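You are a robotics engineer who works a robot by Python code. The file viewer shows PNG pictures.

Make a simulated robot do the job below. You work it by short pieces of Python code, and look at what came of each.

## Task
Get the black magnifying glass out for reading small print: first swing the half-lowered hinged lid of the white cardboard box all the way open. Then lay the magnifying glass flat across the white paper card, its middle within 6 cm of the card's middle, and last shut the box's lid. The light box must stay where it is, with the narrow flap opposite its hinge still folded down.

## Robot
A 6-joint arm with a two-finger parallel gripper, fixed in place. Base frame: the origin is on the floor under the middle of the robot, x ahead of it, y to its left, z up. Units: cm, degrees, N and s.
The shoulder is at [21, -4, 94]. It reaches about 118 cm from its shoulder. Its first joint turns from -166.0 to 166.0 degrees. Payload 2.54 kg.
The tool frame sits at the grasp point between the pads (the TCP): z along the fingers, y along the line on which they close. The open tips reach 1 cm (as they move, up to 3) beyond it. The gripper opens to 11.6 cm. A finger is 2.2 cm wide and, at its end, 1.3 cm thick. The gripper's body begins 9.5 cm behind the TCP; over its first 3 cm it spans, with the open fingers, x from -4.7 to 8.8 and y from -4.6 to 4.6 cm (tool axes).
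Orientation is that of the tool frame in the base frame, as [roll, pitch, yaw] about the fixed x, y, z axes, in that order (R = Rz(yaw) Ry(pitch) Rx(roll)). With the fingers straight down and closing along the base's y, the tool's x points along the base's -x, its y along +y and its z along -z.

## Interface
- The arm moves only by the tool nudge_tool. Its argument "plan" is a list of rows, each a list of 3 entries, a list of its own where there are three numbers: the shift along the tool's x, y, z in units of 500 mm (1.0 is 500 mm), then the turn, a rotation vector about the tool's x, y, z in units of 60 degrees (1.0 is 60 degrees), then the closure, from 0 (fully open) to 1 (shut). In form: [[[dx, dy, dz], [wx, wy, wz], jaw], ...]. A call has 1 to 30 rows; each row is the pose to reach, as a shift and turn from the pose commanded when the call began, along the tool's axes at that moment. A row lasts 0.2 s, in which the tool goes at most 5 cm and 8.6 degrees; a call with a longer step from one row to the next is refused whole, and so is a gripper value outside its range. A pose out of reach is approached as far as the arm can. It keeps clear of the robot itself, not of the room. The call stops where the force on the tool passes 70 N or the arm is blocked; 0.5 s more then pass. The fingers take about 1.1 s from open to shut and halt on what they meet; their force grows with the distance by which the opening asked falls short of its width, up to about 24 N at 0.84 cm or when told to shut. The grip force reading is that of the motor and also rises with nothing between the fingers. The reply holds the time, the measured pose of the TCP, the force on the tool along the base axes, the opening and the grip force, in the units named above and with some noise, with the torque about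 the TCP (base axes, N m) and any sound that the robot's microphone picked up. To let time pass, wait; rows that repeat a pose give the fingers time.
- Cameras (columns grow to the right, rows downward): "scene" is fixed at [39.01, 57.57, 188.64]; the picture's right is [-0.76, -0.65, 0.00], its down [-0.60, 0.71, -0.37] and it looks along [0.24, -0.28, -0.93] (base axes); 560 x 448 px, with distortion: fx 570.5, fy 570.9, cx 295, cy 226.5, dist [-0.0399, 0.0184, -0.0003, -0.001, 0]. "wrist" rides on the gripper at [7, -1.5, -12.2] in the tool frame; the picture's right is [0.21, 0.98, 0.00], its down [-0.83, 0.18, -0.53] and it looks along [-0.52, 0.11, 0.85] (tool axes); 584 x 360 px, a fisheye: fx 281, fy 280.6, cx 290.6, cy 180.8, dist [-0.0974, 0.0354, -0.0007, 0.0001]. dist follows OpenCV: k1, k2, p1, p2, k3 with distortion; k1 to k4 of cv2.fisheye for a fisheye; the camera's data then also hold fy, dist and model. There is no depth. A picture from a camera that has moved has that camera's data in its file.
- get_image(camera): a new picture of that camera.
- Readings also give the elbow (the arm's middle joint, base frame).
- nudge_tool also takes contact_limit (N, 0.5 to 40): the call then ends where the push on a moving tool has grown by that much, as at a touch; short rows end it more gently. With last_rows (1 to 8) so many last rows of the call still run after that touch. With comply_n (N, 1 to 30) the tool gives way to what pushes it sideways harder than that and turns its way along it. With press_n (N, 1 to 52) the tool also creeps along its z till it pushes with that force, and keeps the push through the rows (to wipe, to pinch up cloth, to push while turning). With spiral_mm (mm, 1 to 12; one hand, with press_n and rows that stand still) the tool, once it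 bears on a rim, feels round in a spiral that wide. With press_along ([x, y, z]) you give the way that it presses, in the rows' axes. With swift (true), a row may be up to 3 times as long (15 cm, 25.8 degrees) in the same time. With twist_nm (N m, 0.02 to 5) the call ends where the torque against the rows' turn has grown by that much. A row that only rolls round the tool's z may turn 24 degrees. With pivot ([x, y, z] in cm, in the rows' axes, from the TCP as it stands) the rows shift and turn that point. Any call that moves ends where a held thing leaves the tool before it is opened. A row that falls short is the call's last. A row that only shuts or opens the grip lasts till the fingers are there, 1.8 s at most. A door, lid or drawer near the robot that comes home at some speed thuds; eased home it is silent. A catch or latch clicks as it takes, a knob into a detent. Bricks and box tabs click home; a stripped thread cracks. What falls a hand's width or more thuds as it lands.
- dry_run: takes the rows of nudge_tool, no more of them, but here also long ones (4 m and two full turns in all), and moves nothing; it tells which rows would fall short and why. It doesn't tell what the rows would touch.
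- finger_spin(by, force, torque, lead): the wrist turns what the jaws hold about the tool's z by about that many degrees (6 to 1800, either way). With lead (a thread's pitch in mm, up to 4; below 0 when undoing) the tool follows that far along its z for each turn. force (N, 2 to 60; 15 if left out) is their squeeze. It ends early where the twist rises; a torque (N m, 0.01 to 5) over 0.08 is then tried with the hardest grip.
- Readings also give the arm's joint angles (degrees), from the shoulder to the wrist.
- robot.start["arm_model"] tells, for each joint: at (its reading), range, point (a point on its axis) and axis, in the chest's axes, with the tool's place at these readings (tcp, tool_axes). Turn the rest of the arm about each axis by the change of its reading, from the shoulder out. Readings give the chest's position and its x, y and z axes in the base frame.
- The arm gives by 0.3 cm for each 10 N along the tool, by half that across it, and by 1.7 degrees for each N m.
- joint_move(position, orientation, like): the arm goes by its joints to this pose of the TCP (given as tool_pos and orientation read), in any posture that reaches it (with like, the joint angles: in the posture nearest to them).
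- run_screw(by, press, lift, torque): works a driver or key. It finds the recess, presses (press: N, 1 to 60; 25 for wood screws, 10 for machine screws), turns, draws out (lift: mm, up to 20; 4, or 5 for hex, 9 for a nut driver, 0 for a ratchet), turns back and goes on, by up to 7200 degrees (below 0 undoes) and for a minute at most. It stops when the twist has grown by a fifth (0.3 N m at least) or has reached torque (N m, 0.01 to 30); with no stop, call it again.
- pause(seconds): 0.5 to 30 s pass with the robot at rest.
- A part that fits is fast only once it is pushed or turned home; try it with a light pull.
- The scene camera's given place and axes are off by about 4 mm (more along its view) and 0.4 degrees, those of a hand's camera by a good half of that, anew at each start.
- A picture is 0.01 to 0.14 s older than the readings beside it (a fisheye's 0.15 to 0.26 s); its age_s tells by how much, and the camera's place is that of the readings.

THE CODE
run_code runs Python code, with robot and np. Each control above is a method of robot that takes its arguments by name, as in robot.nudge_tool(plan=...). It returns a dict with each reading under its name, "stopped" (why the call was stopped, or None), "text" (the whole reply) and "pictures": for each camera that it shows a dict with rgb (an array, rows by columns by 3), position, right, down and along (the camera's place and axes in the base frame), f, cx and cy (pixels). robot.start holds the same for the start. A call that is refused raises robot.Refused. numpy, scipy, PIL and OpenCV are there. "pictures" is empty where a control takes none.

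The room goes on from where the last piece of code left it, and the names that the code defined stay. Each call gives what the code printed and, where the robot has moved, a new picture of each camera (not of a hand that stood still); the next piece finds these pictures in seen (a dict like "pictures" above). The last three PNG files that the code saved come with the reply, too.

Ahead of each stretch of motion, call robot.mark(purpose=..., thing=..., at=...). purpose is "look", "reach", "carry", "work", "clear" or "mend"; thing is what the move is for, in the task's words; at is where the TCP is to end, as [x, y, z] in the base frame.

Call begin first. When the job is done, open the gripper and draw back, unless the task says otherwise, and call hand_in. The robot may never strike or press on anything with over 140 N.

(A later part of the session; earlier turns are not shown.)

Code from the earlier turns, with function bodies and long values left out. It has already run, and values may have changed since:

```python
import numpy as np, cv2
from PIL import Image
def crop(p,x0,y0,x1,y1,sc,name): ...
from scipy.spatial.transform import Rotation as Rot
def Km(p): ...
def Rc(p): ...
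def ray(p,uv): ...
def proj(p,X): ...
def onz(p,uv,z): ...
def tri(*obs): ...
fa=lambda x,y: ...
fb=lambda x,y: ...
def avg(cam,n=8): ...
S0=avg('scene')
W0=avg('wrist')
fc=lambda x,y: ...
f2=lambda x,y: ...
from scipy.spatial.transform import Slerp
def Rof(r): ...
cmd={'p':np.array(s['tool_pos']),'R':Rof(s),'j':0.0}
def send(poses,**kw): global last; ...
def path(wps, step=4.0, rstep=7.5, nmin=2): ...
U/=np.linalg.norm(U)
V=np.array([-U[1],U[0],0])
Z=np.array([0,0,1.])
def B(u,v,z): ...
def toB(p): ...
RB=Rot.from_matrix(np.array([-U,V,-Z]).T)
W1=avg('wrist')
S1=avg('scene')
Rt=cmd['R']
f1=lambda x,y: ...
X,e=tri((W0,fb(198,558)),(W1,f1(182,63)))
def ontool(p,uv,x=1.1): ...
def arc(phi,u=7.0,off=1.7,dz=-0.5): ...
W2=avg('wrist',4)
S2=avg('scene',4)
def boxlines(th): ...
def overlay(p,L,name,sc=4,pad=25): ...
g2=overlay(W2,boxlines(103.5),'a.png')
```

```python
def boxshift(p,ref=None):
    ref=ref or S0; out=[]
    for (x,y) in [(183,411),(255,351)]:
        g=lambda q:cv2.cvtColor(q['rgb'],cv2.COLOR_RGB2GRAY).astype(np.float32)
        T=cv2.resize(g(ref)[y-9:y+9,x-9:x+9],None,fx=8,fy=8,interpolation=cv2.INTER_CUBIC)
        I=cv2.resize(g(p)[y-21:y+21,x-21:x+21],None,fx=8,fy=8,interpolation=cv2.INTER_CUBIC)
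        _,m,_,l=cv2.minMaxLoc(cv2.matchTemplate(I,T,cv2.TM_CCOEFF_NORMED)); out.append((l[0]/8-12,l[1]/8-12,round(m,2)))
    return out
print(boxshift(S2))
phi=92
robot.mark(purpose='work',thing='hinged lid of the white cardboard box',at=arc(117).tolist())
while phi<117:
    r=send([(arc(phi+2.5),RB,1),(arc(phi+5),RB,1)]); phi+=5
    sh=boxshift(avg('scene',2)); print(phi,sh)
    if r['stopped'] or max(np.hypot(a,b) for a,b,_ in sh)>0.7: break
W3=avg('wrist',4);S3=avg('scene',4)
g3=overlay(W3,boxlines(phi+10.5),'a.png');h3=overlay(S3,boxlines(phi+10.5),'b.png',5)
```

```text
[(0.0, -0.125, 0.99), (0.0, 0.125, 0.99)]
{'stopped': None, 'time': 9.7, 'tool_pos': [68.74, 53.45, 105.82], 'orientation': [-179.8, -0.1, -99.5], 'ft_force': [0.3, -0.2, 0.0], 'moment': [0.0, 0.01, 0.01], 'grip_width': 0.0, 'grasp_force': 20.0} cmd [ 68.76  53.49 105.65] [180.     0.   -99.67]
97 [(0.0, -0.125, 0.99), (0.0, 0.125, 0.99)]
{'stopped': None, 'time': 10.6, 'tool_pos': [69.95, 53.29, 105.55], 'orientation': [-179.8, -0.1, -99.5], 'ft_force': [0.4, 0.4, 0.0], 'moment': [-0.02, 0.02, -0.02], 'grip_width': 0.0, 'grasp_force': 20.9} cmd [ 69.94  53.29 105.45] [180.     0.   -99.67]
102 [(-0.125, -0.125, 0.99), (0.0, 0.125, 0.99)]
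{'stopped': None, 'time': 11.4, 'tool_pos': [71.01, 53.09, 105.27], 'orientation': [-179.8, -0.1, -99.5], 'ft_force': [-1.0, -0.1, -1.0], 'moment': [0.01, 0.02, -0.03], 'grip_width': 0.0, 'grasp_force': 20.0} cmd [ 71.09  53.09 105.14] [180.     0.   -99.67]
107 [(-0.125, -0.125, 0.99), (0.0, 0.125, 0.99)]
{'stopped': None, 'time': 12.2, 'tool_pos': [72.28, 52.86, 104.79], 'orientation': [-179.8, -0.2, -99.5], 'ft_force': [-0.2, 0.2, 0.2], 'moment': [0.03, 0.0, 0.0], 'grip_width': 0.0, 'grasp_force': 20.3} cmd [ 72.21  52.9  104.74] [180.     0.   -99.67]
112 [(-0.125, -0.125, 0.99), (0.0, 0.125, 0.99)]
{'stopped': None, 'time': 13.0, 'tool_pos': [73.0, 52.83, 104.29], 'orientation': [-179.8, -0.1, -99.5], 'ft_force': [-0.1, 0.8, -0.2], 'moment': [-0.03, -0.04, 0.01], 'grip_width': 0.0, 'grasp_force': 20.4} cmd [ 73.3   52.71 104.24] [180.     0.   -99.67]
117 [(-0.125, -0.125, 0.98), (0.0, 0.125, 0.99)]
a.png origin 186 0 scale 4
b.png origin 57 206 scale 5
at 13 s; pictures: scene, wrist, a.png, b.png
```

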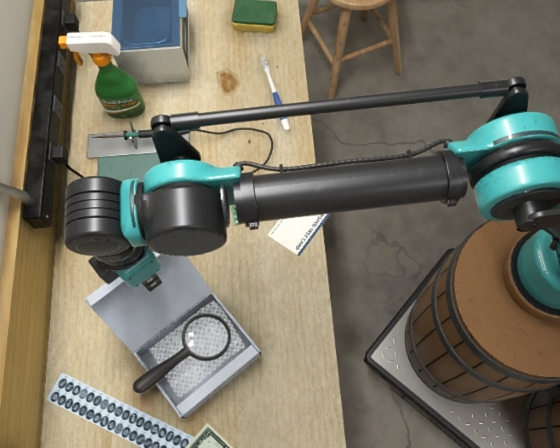

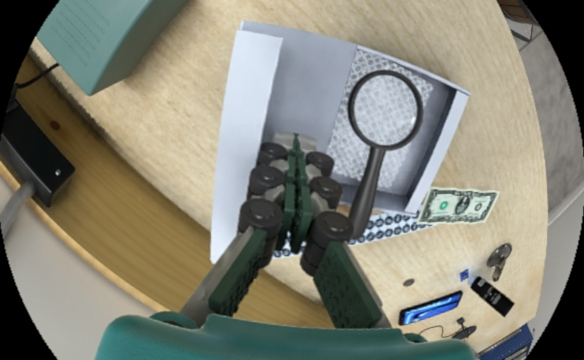

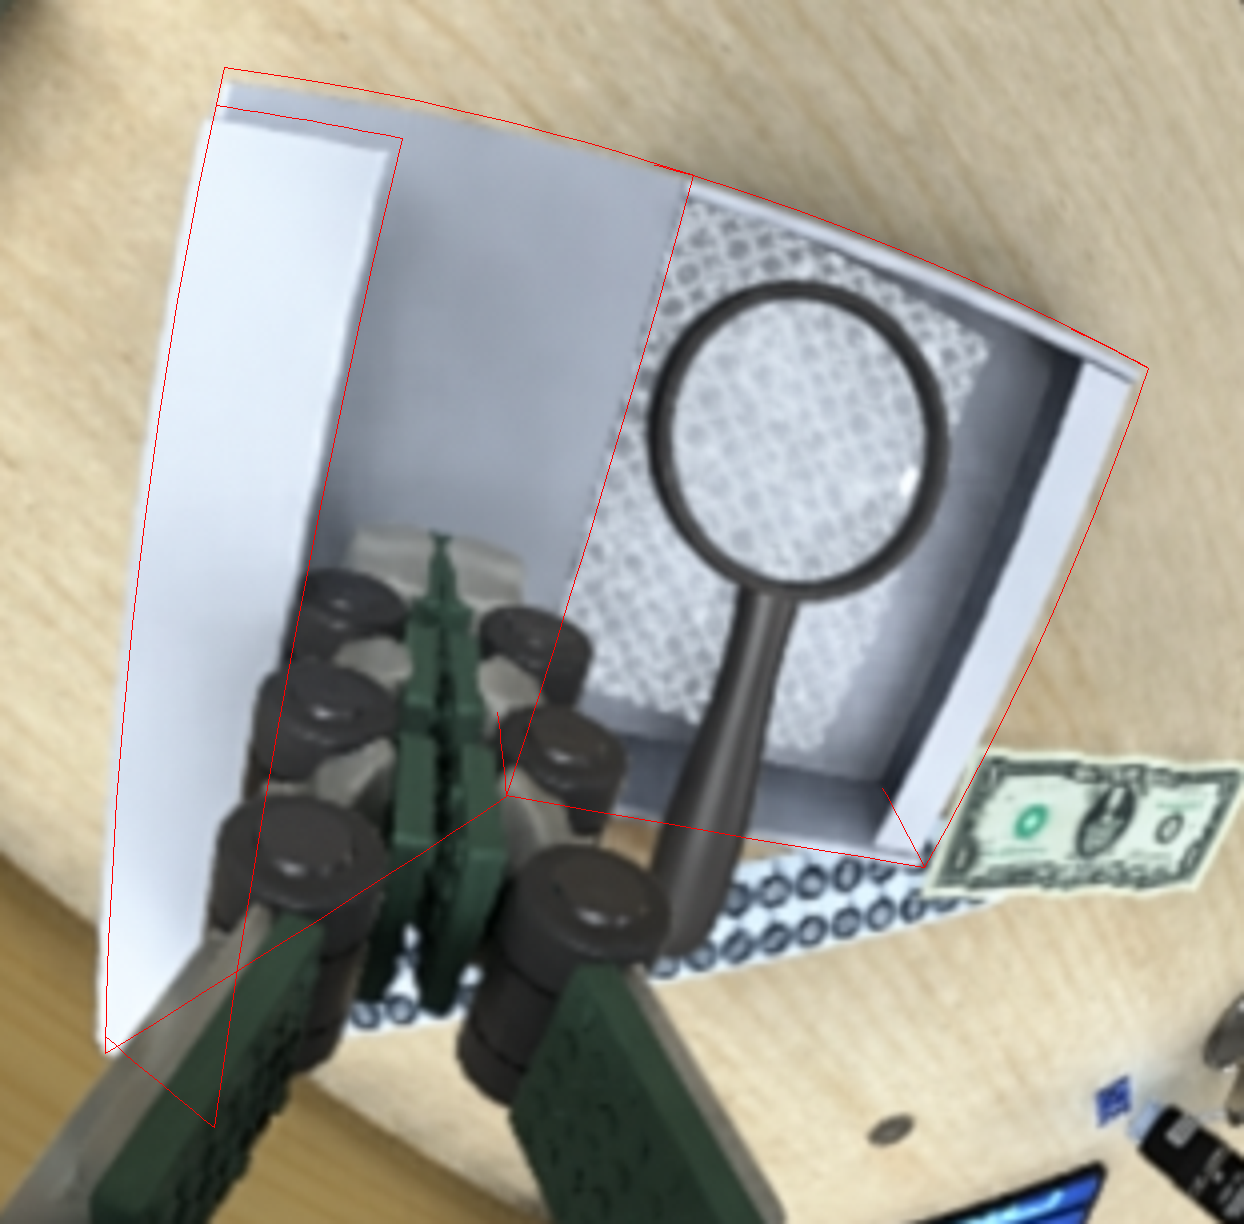

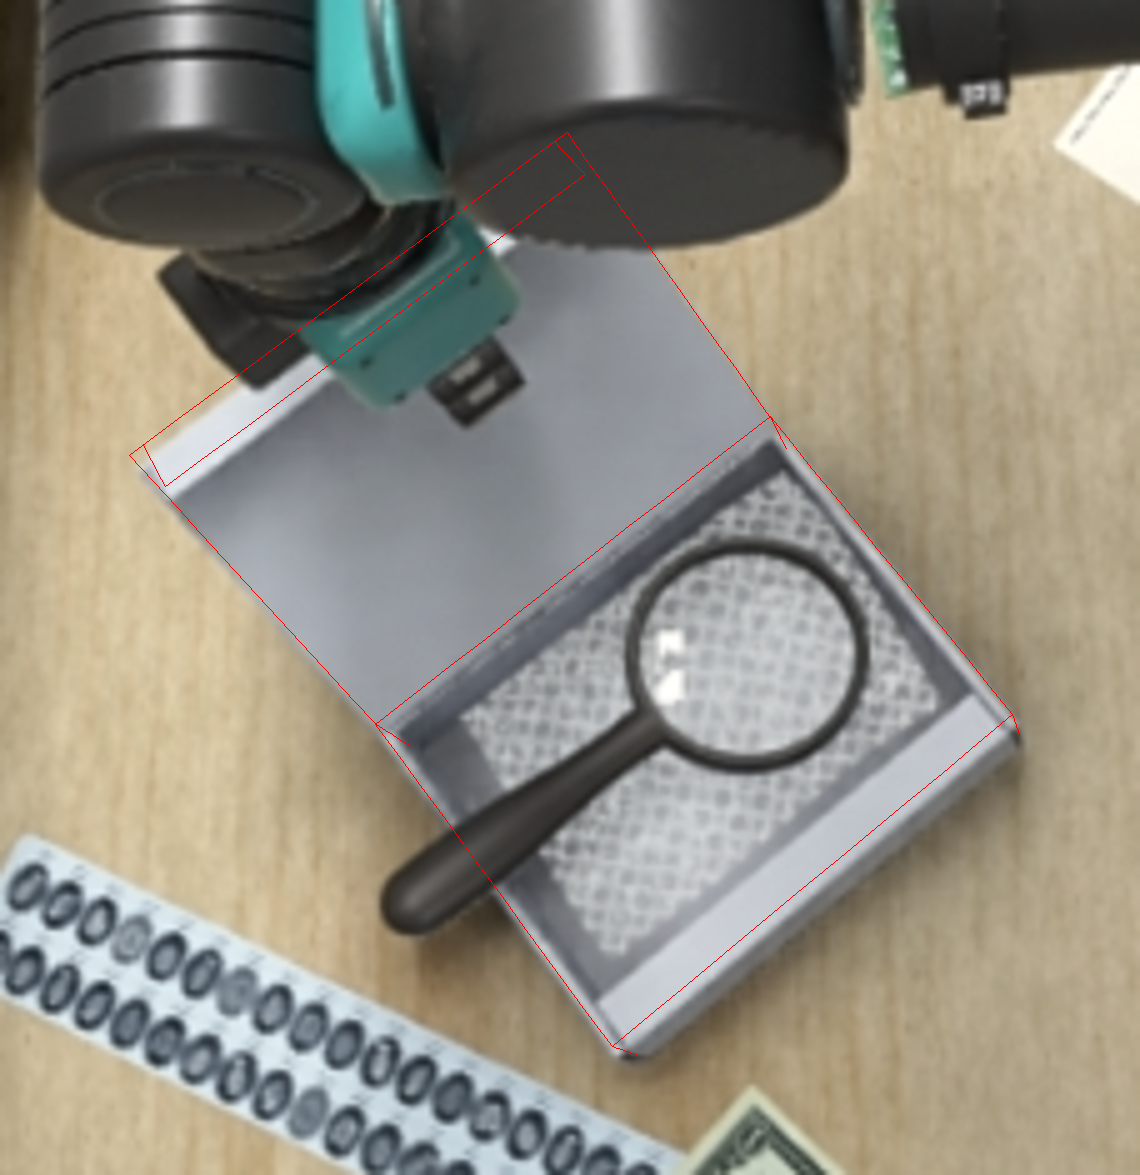

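```python
print(robot.get_image(camera='scene')['text'])
robot.mark(purpose='work',thing='hinged lid of the white cardboard box',at=arc(141).tolist())
while phi<141:
    r=send([(arc(phi+3),RB,1),(arc(phi+6),RB,1)]); phi+=6
    sh=boxshift(avg('scene',2)); print(phi,sh)
    if r['stopped'] or max(np.hypot(a,b) for a,b,_ in sh)>0.7: break
W4=avg('wrist',4);S4=avg('scene',4)
g4=overlay(W4,boxlines(phi+11.5),'a.png');h4=overlay(S4,boxlines(phi+11.5),'b.png',5)
```

```text
taken
{'stopped': None, 'time': 14.4, 'tool_pos': [74.43, 52.51, 103.68], 'orientation': [-179.7, -0.2, -99.5], 'ft_force': [-0.5, 0.2, 0.4], 'moment': [0.0, 0.02, 0.05], 'grip_width': 0.0, 'grasp_force': 20.1} cmd [ 74.53  52.5  103.52] [180.     0.   -99.67]
123 [(-0.125, -0.125, 0.98), (0.0, 0.125, 0.99)]
{'stopped': None, 'time': 15.1, 'tool_pos': [75.48, 52.37, 102.82], 'orientation': [-179.8, -0.2, -99.5], 'ft_force': [0.0, -0.2, -0.4], 'moment': [-0.01, 0.02, -0.01], 'grip_width': 0.0, 'grasp_force': 20.4} cmd [ 75.69  52.31 102.66] [180.     0.   -99.67]
129 [(-0.125, -0.125, 0.98), (0.0, 0.0, 1.0)]
{'stopped': None, 'time': 16.0, 'tool_pos': [76.61, 52.38, 101.79], 'orientation': [-179.8, -0.2, -99.5], 'ft_force': [0.1, -0.8, 0.1], 'moment': [0.02, 0.03, -0.01], 'grip_width': 0.0, 'grasp_force': 20.2} cmd [ 76.75  52.12 101.69] [180.     0.   -99.67]
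135 [(-0.125, -0.125, 0.98), (0.0, 0.0, 1.0)]
{'stopped': None, 'time': 16.7, 'tool_pos': [77.62, 52.0, 100.66], 'orientation': [-179.8, -0.1, -99.5], 'ft_force': [-0.2, -0.3, -0.8], 'moment': [0.02, -0.02, -0.01], 'grip_width': 0.0, 'grasp_force': 20.2} cmd [ 77.71  51.96 100.62] [180.     0.   -99.67]
141 [(-0.125, -0.125, 0.98), (0.0, 0.0, 0.99)]
a.png origin 198 0 scale 4
b.png origin 54 200 scale 5
at 17 s; pictures: scene, wrist, a.png, b.png
```

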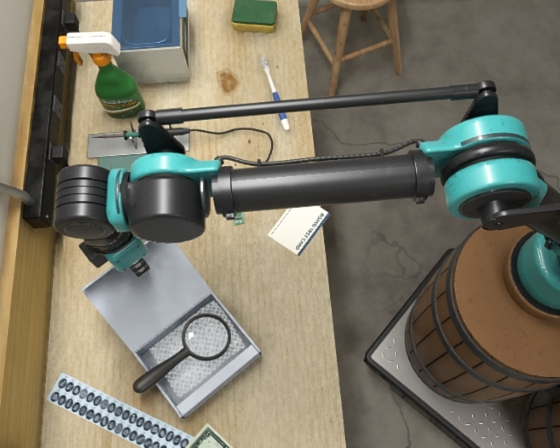

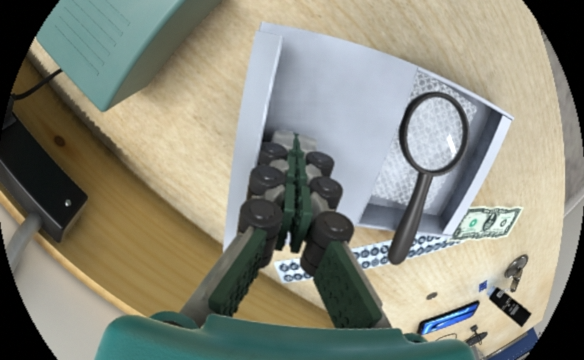

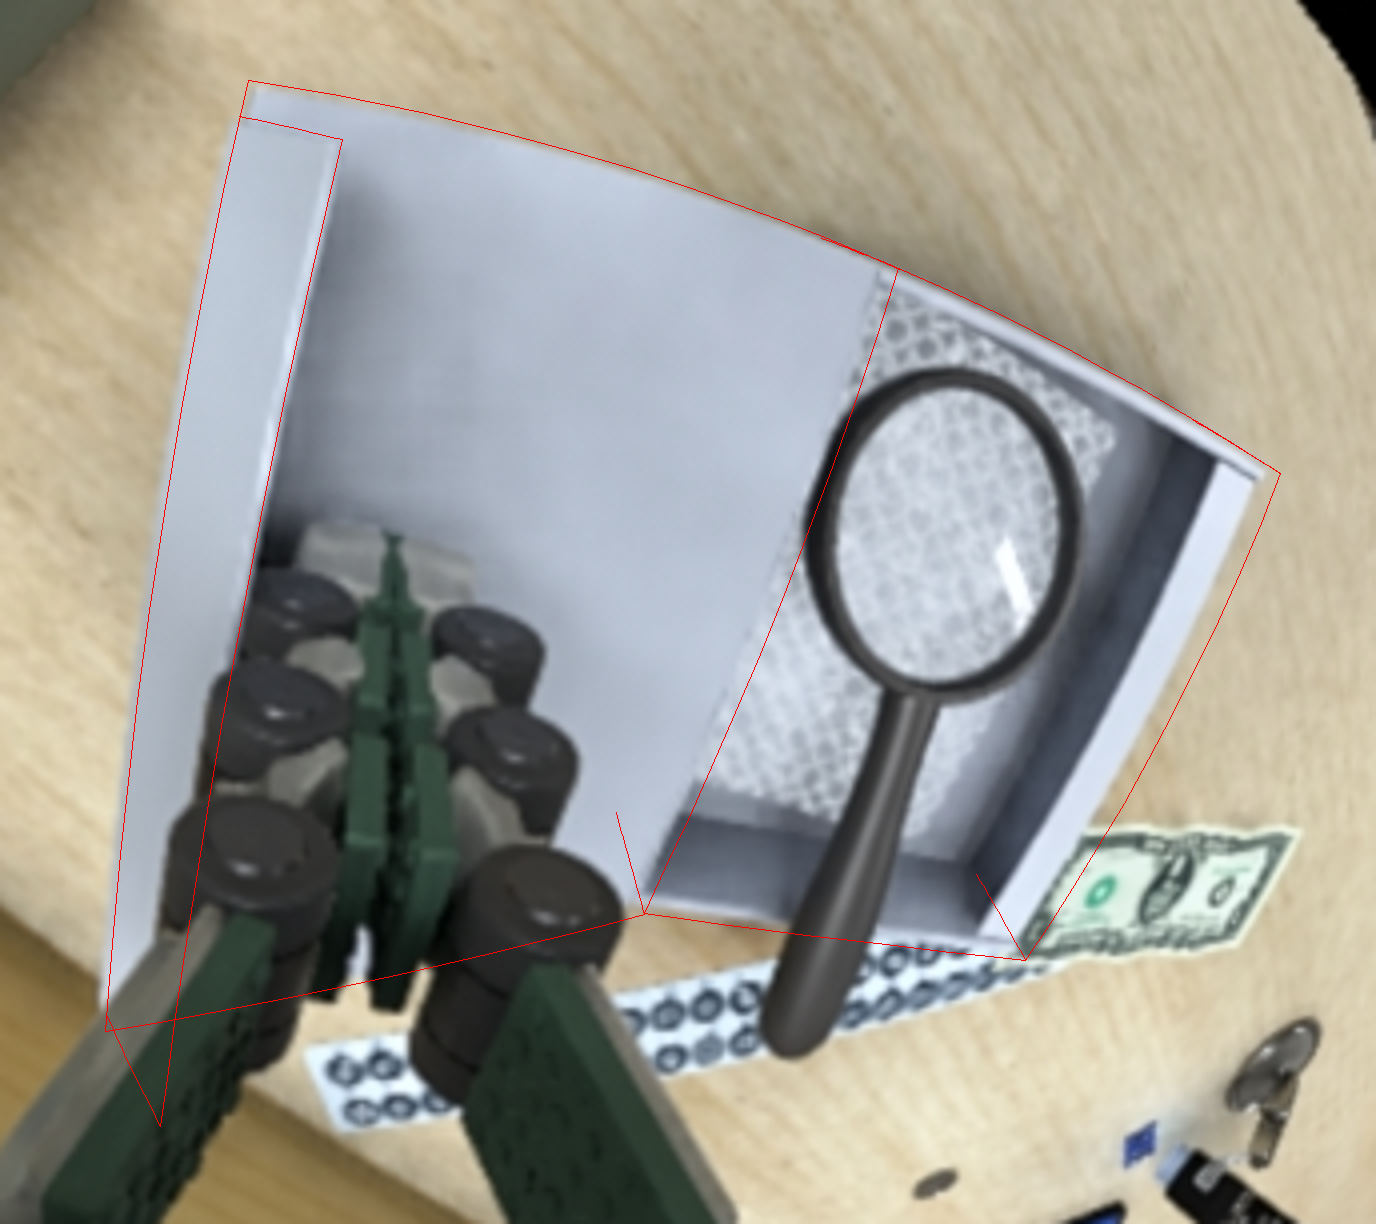

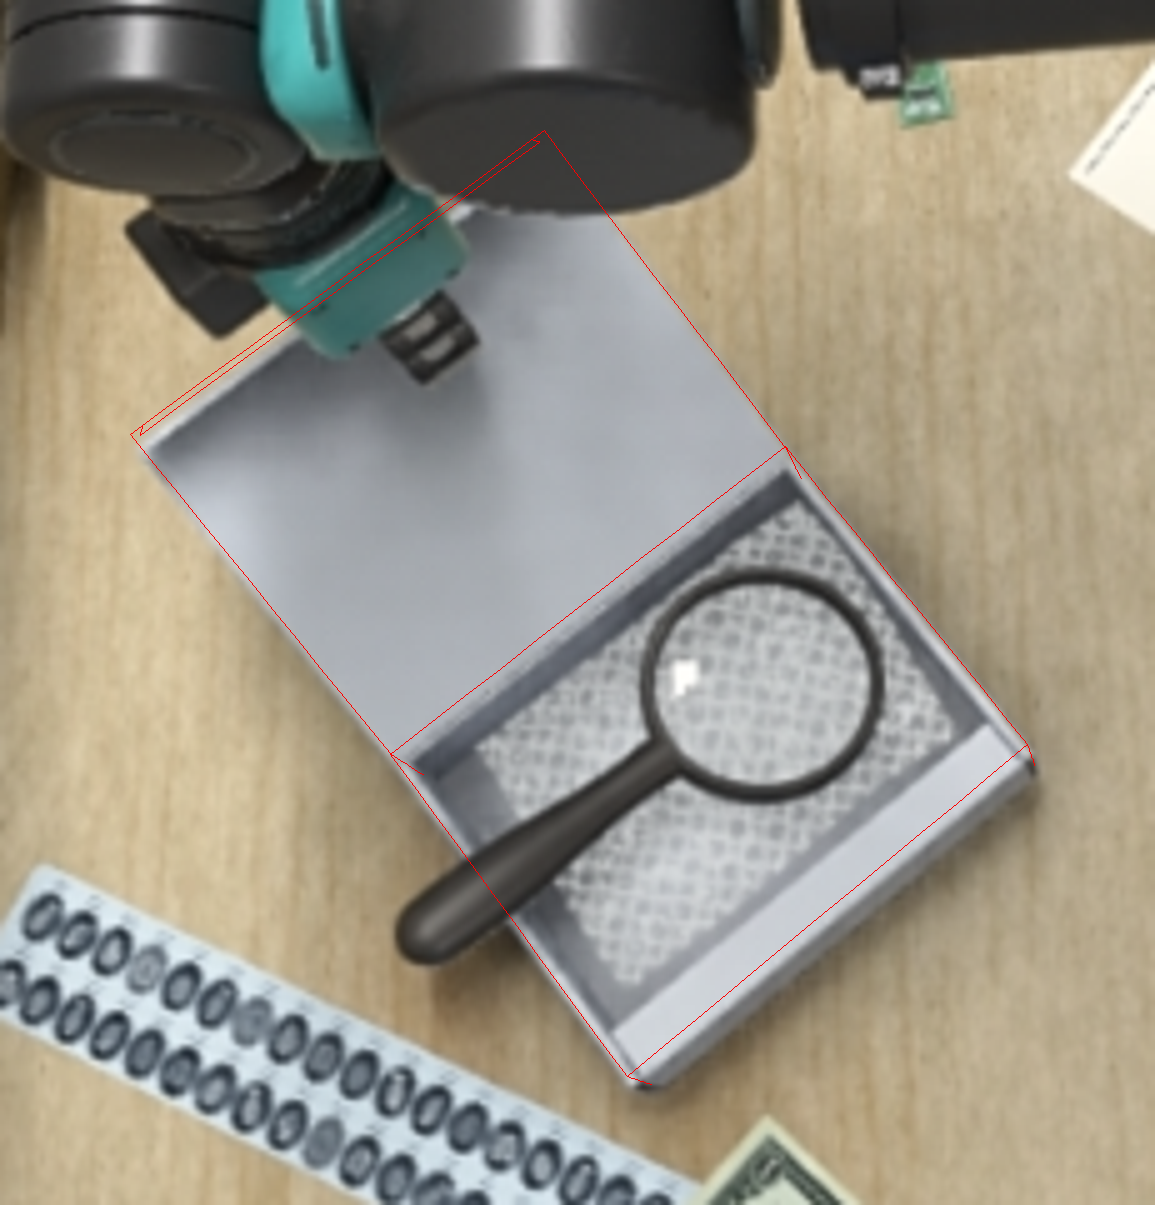

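```python
def arc2(th,r_=11.3):
    t=np.radians(th); return B(7,-0.1+r_*np.cos(t)+1.1,0.1+r_*np.sin(t)+2.3)
th=153
robot.mark(purpose='work',thing='hinged lid of the white cardboard box',at=arc2(183).tolist())
while th<183:
    r=send([(arc2(th+3),RB,1),(arc2(th+6),RB,1)]); th+=6
    sh=boxshift(avg('scene',2)); print(th,sh)
    if r['stopped'] or max(np.hypot(a,b) for a,b,_ in sh)>0.6: break
W5=avg('wrist',4);S5=avg('scene',4)
g5=overlay(W5,boxlines(th),'a.png');h5=overlay(S5,boxlines(th),'b.png',5)
```

```text
{'stopped': None, 'time': 17.5, 'tool_pos': [78.05, 51.99, 98.75], 'orientation': [-179.8, -0.1, -99.5], 'ft_force': [-0.2, -0.4, 0.0], 'moment': [-0.01, -0.02, -0.01], 'grip_width': 0.0, 'grasp_force': 20.5} cmd [78.09 51.9  98.75] [180.     0.   -99.67]
159 [(-0.125, -0.125, 0.97), (0.0, 0.0, 0.99)]
{'stopped': None, 'time': 18.2, 'tool_pos': [78.4, 51.89, 97.87], 'orientation': [-179.8, -0.1, -99.5], 'ft_force': [-1.2, 0.2, -0.3], 'moment': [0.0, -0.01, 0.0], 'grip_width': 0.0, 'grasp_force': 20.2} cmd [78.45 51.84 97.62] [180.     0.   -99.67]
165 [(-0.125, -0.125, 0.97), (0.0, 0.0, 0.99)]
{'stopped': None, 'time': 18.9, 'tool_pos': [78.66, 51.9, 96.63], 'orientation': [-179.7, -0.1, -99.5], 'ft_force': [0.3, 0.5, 0.9], 'moment': [0.02, -0.06, -0.03], 'grip_width': 0.0, 'grasp_force': 20.3} cmd [78.69 51.79 96.47] [180.     0.   -99.67]
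171 [(-2.875, -2.75, 0.96), (-1.875, -3.0, 0.95)]
a.png origin 194 0 scale 4
b.png origin 57 202 scale 5
at 19 s; pictures: scene, wrist, a.png, b.png
```

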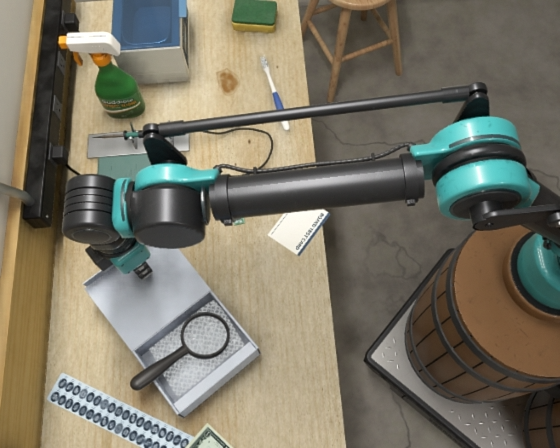

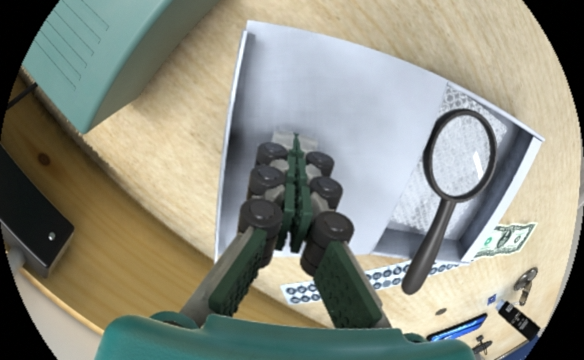

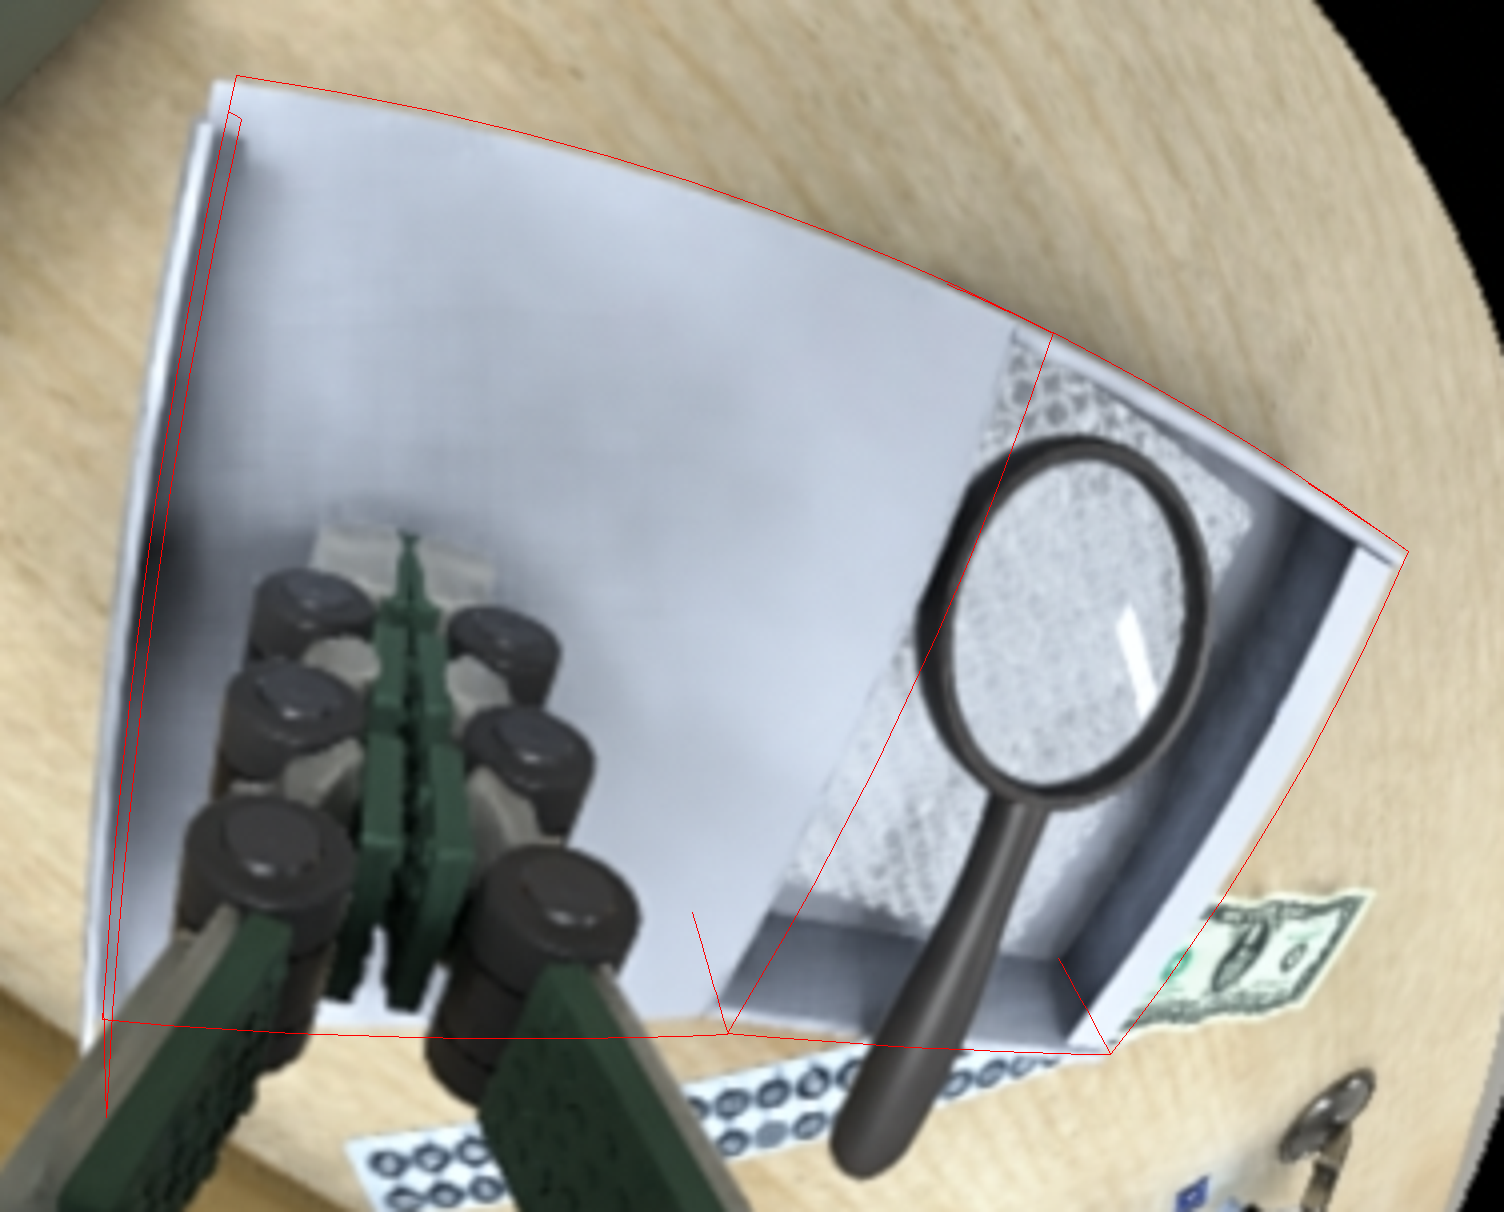

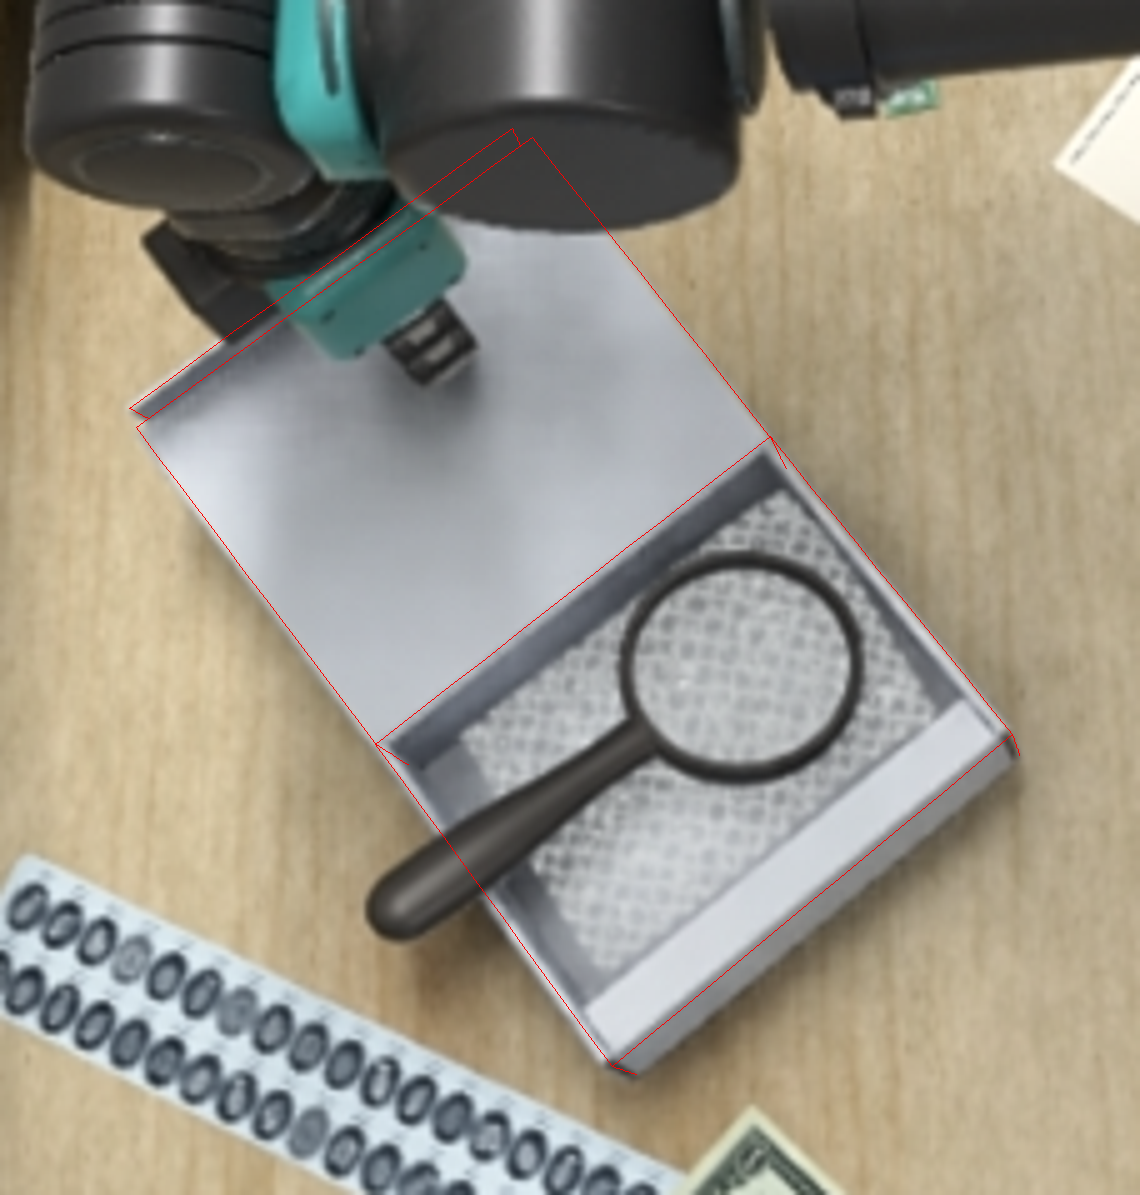

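```python
for n,o in [('ring',[(S4,h4(763,686)),(W3,g3(798,440)),(W2,g2(627,362)),(W4,g4(945,535))]),('neck',[(S4,h4(668,757)),(W4,g4(914,698)),(W3,g3(769,592)),(W2,g2(597,512)),(W0,fb(452,575))]),('end',[(S4,h4(432,928)),(W4,g4(798,1018))])]:
    X,e=tri(*o);print(n,X,toB(X),e)
from scipy.optimize import least_squares
ringobs=[(W2,g2,[(625,212),(778,365),(640,512),(474,355),(520,250),(740,258),(735,470),(520,462)]),(W3,g3,[(795,289),(936,440),(805,592),(660,430)]),(W4,g4,[(950,377),(1071,520),(945,694),(822,540)]),(W1,f1,[(330,165),(476,320),(352,478),(178,290)]),(W0,fb,[(412,431),(467,505),(352,626),(302,580)])]
def ringres(x):
    c=B(*x[:3]); n=Z+x[3]*U+x[4]*V; n/=np.linalg.norm(n); out=[]
    for p,g,L in ringobs:
        for q in L:
            o,d=ray(p,g(*q)); X=o+d*((c-o)@n)/(d@n); out.append(np.linalg.norm(X-c)-x[5])
    return out
f=least_squares(ringres,[5.5,5,-2,-.2,0,4]);print(f.x,f.fun)
# handle widths along it
for a,b in [((652,738),(680,775)),((590,785),(615,818)),((520,828),(555,875)),((450,872),(490,932)),((415,897),(452,957))]:
    A=onz(S4,h4(*a),92.8);Bb=onz(S4,h4(*b),92.8);print(toB((A+Bb)/2),np.linalg.norm(A-Bb))
for n,o in [('liner corner',[(S4,h4(955,730)),(W3,g3(992,350)),(W2,g2(842,265)),(W4,g4(1117,435)),(W1,f1(568,183))]),('liner corner2',[(S4,h4(630,990)),(W3,g3(815,752)),(W2,g2(690,688)),(W1,f1(480,652))])]:
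    X,e=tri(*o);print(n,X,toB(X),e)
```

```text
ring [63.22 53.21 89.36] [ 5.8   5.32 -2.94] [0.2, 0.17, 0.07, 0.1]
neck [63.89 56.99 91.34] [ 9.64  5.31 -0.96] [0.43, 0.2, 0.11, 0.21, 0.38]
end [65.13 66.07 93.15] [18.8   5.61  0.85] [0.16, 0.16]
[ 5.49  5.06 -1.79 -0.28  0.01  3.95] [ 0.04  0.11 -0.02 -0.08 -0.02  0.28  0.04 -0.14 -0.18  0.02  0.16 -0.
 -0.04 -0.22 -0.04  0.17  0.06 -0.03 -0.12 -0.04 -0.07  0.03  0.15 -0.03]
[9.52 6.04 0.5 ] 1.593380675547787
[12.02  5.88  0.5 ] 1.414820059293773
[14.63  5.83  0.5 ] 1.9908021177169424
[17.28  5.73  0.5 ] 2.430449824621941
[18.66  5.62  0.5 ] 2.364792885280552
liner corner [57.35 49.85 88.4 ] [ 1.49 10.56 -3.9 ] [0.19, 0.23, 0.06, 0.12, 0.21]
liner corner2 [60.02 63.57 88.36] [15.47 10.22 -3.94] [0.33, 0.19, 0.04, 0.21]
at 19 s; pictures: none, as the robot has not moved
```

```python
al=np.radians(16); ah=(U+0.03*V); ah/=np.linalg.norm(ah); ax=ah*np.cos(al)+Z*np.sin(al)
ty=np.cross(Z,ah); tz=np.cross(-ax,ty)
RG=Rot.from_matrix(np.array([-ax,ty,tz]).T)
G=B(12.4,5.4,0.0); TG=G-1.9*tz
print(tz,TG)
robot.mark(purpose='clear',thing='hinged lid of the white cardboard box',at=B(7,-9.2,7.2).tolist())
r=send([(arc2(169),RB,1),(arc2(166.5),RB,1),(arc2(164),RB,1),(arc2(161),RB,1),(B(7,-9.2,7.2),RB,1)])
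print(boxshift(avg('scene',2)))
robot.mark(purpose='reach',thing='black magnifying glass',at=TG.tolist())
Rm=Slerp([0,1],Rot.concatenate([RB,RG]))(.25)
r=send(path([(B(7.8,-5.5,8.3),Rm,1),(TG-4.5*tz,RG,0.6)],step=3.2))
W6=avg('wrist',4);S6=avg('scene',6)
Lh=[(G-3*ax,G+7.5*ax),(G-2*ty,G+2*ty)]
g6=overlay(W6,boxlines(165)[:8]+Lh,'a.png');h6=overlay(S6,boxlines(165)+Lh,'b.png',5)
print(boxshift(S6))
```

```text
[ 0.04  0.27 -0.96] [64.19 59.21 94.13]
{'stopped': None, 'time': 20.4, 'tool_pos': [77.58, 51.96, 99.6], 'orientation': [-179.7, -0.1, -99.5], 'ft_force': [-0.6, -0.1, 0.1], 'moment': [-0.02, -0.01, 0.04], 'grip_width': 0.0, 'grasp_force': 19.8} cmd [77.75 51.96 99.5 ] [180.     0.   -99.67]
[(-0.125, -0.25, 0.97), (0.0, 0.0, 0.99)]
{'stopped': None, 'time': 22.3, 'tool_pos': [63.95, 58.01, 98.48], 'orientation': [-179.9, 15.7, -97.9], 'ft_force': [-0.2, 0.4, 0.5], 'moment': [0.0, 0.03, -0.02], 'grip_width': 4.6, 'grasp_force': 0.0} cmd [64.02 57.98 98.45] [-180.     16.    -97.95]
a.png origin 186 0 scale 4
b.png origin 56 201 scale 5
[(-0.125, -0.125, 0.98), (0.0, 0.125, 0.99)]
at 22 s; pictures: scene, wrist, a.png, b.png
```

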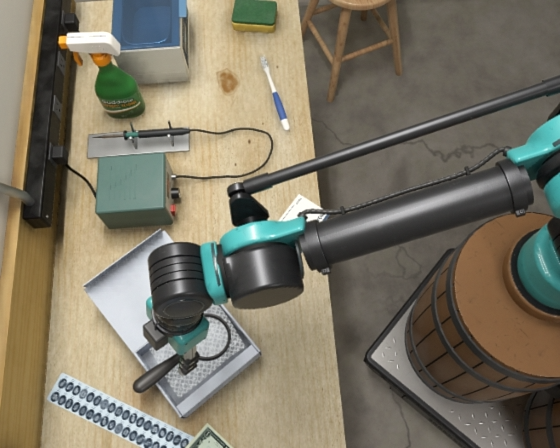

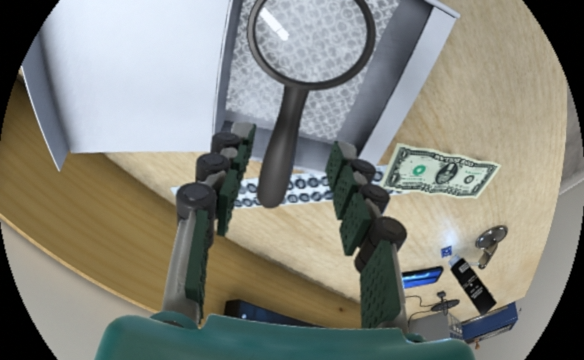

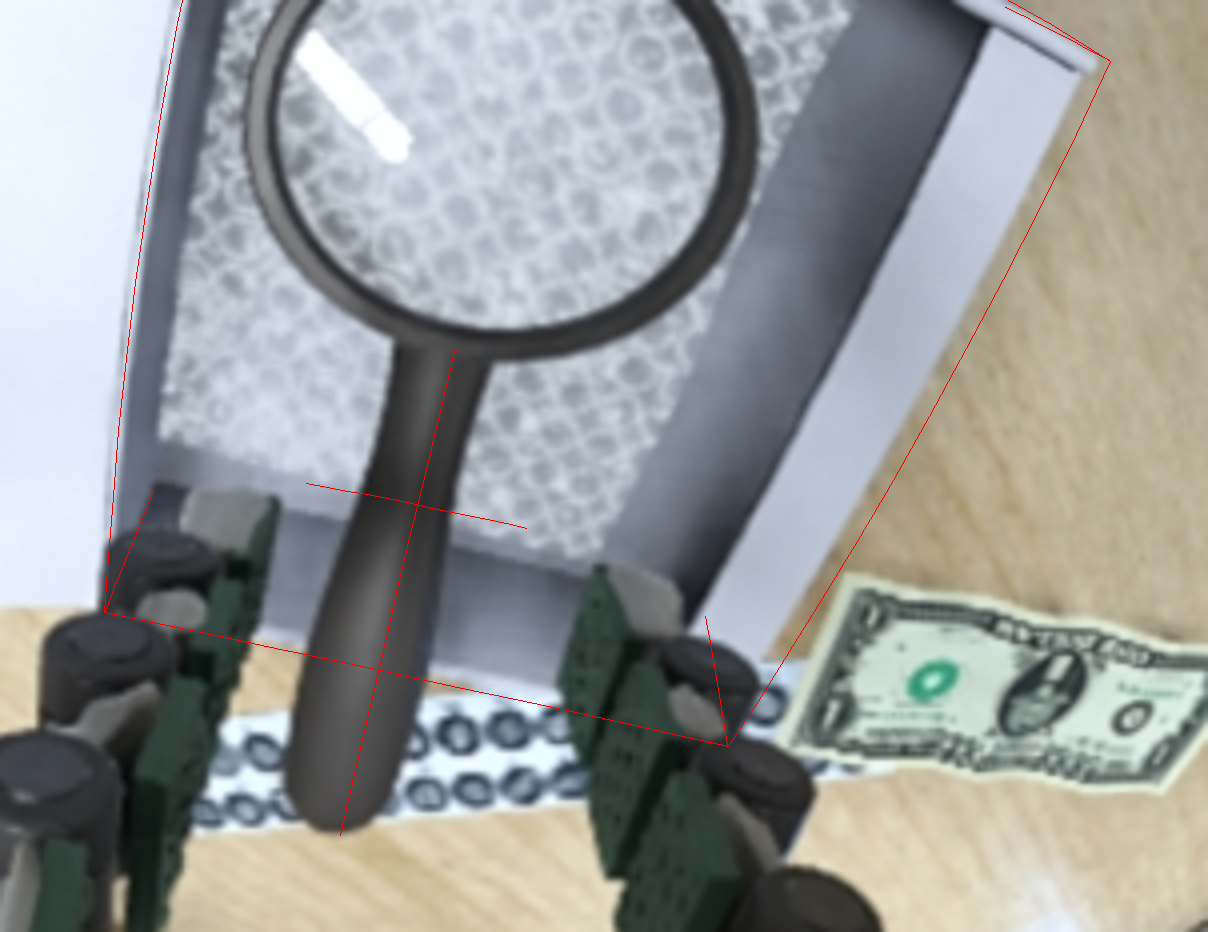

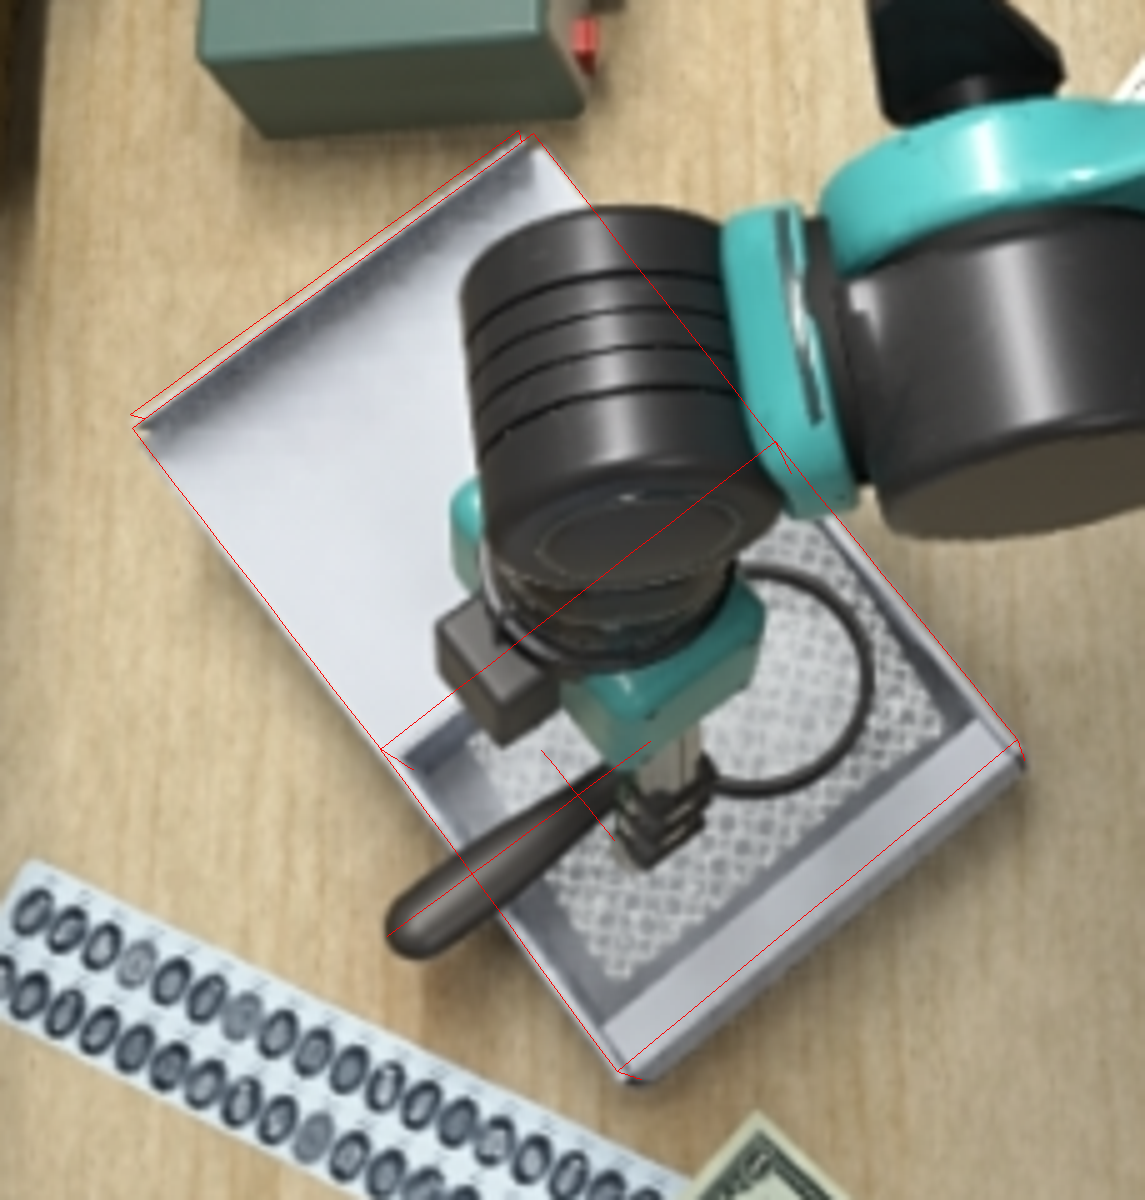

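```python
hobs=[(W6,g6,[((393,360),(490,378)),((365,480),(457,500)),((320,595),(440,620)),((296,700),(420,724))]),(W4,g4,[((882,705),(937,720)),((856,800),(908,818)),((820,875),(888,900)),((786,945),(860,975))]),(W3,g3,[((738,600),(796,612)),((716,700),(772,712)),((686,775),(757,795)),((662,845),(742,865))])]
def hres(x):
    c=B(12.4,x[0],x[1]); a=U+x[2]*V+x[3]*Z; a/=np.linalg.norm(a); out=[]
    for p,g,L in hobs:
        for q1,q2 in L:
            o,d1=ray(p,g(*q1)); d=d1+ray(p,g(*q2))[1]; n=np.cross(d,a); out.append((o-c)@n/np.linalg.norm(n))
    return out
f=least_squares(hres,[5.4,0,0,.28]);print(f.x,f.fun)
def ontool_y(p,uv,y):
    o,d=ray(p,uv); R=Rof(last); o=R.inv().apply(o-np.array(last['tool_pos'])); d=R.inv().apply(d); return o+d*(y-o[1])/d[1]
for q in [(280,497),(597,566),(558,675)]: print(q,ontool(W6,g6(*q),1.1),ontool(W6,g6(*q),.9),ontool(W6,g6(*q),-.9),ontool(W6,g6(*q),-1.1),ontool_y(W6,g6(*q),2.3 if q[0]>400 else -2.3))
print(toB(tri((W6,g6(1100,62)),(W4,g4(1268,474)),(W2,g2(1000,278)))[0]),toB(tri((W6,g6(108,608)),(W4,g4(640,900)))[0]))
```

```text
[ 5.29 -0.35  0.03  0.26] [ 0.02  0.03  0.08  0.03  0.08  0.02  0.04  0.14 -0.06 -0.12 -0.11 -0.13]
(280, 497) [ 1.1  -2.29  2.67] [ 0.9  -2.31  3.18] [-0.9  -2.54  7.78] [-1.1  -2.57  8.29] [ 1.01 -2.3   2.9 ]
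(597, 566) [1.1  2.38 2.51] [0.9  2.51 3.02] [-0.9   3.72  7.57] [-1.1   3.86  8.08] [1.22 2.3  2.22]
(558, 675) [ 1.1   1.37 -1.09] [ 0.9   1.47 -0.71] [-0.9   2.37  2.73] [-1.1   2.47  3.11] [-0.76  2.3   2.46]
[ 0.11 13.69 -0.65] [16.64 -0.11 -0.3 ]
at 22 s; pictures: none, as the robot has not moved
```

```python
G=B(12.2,5.3,-0.25); TG=G-1.7*tz
robot.mark(purpose='reach',thing='black magnifying glass',at=TG.tolist())
r=send(path([(TG,RG,0.68)],step=1.4)+[(TG,RG,0.68),(TG,RG,1.0)])
W7=avg('wrist',4);S7=avg('scene',4)
g7=overlay(W7,boxlines(165)[:8]+Lh,'a.png',3);h7=overlay(S7,boxlines(165)+Lh,'b.png',5)
print(boxshift(S7))
```

```text
{'stopped': None, 'time': 24.7, 'tool_pos': [64.12, 59.21, 93.77], 'orientation': [-179.8, 15.7, -97.8], 'ft_force': [-0.4, 0.5, 0.2], 'moment': [0.01, 0.01, -0.02], 'grip_width': 1.92, 'grasp_force': 24.3} cmd [64.26 59.05 93.68] [-180.     16.    -97.95]
a.png origin 168 0 scale 3
b.png origin 56 201 scale 5
[(-0.125, -0.125, 0.99), (0.0, 0.125, 0.98)]
at 25 s; pictures: scene, wrist, a.png, b.png
```

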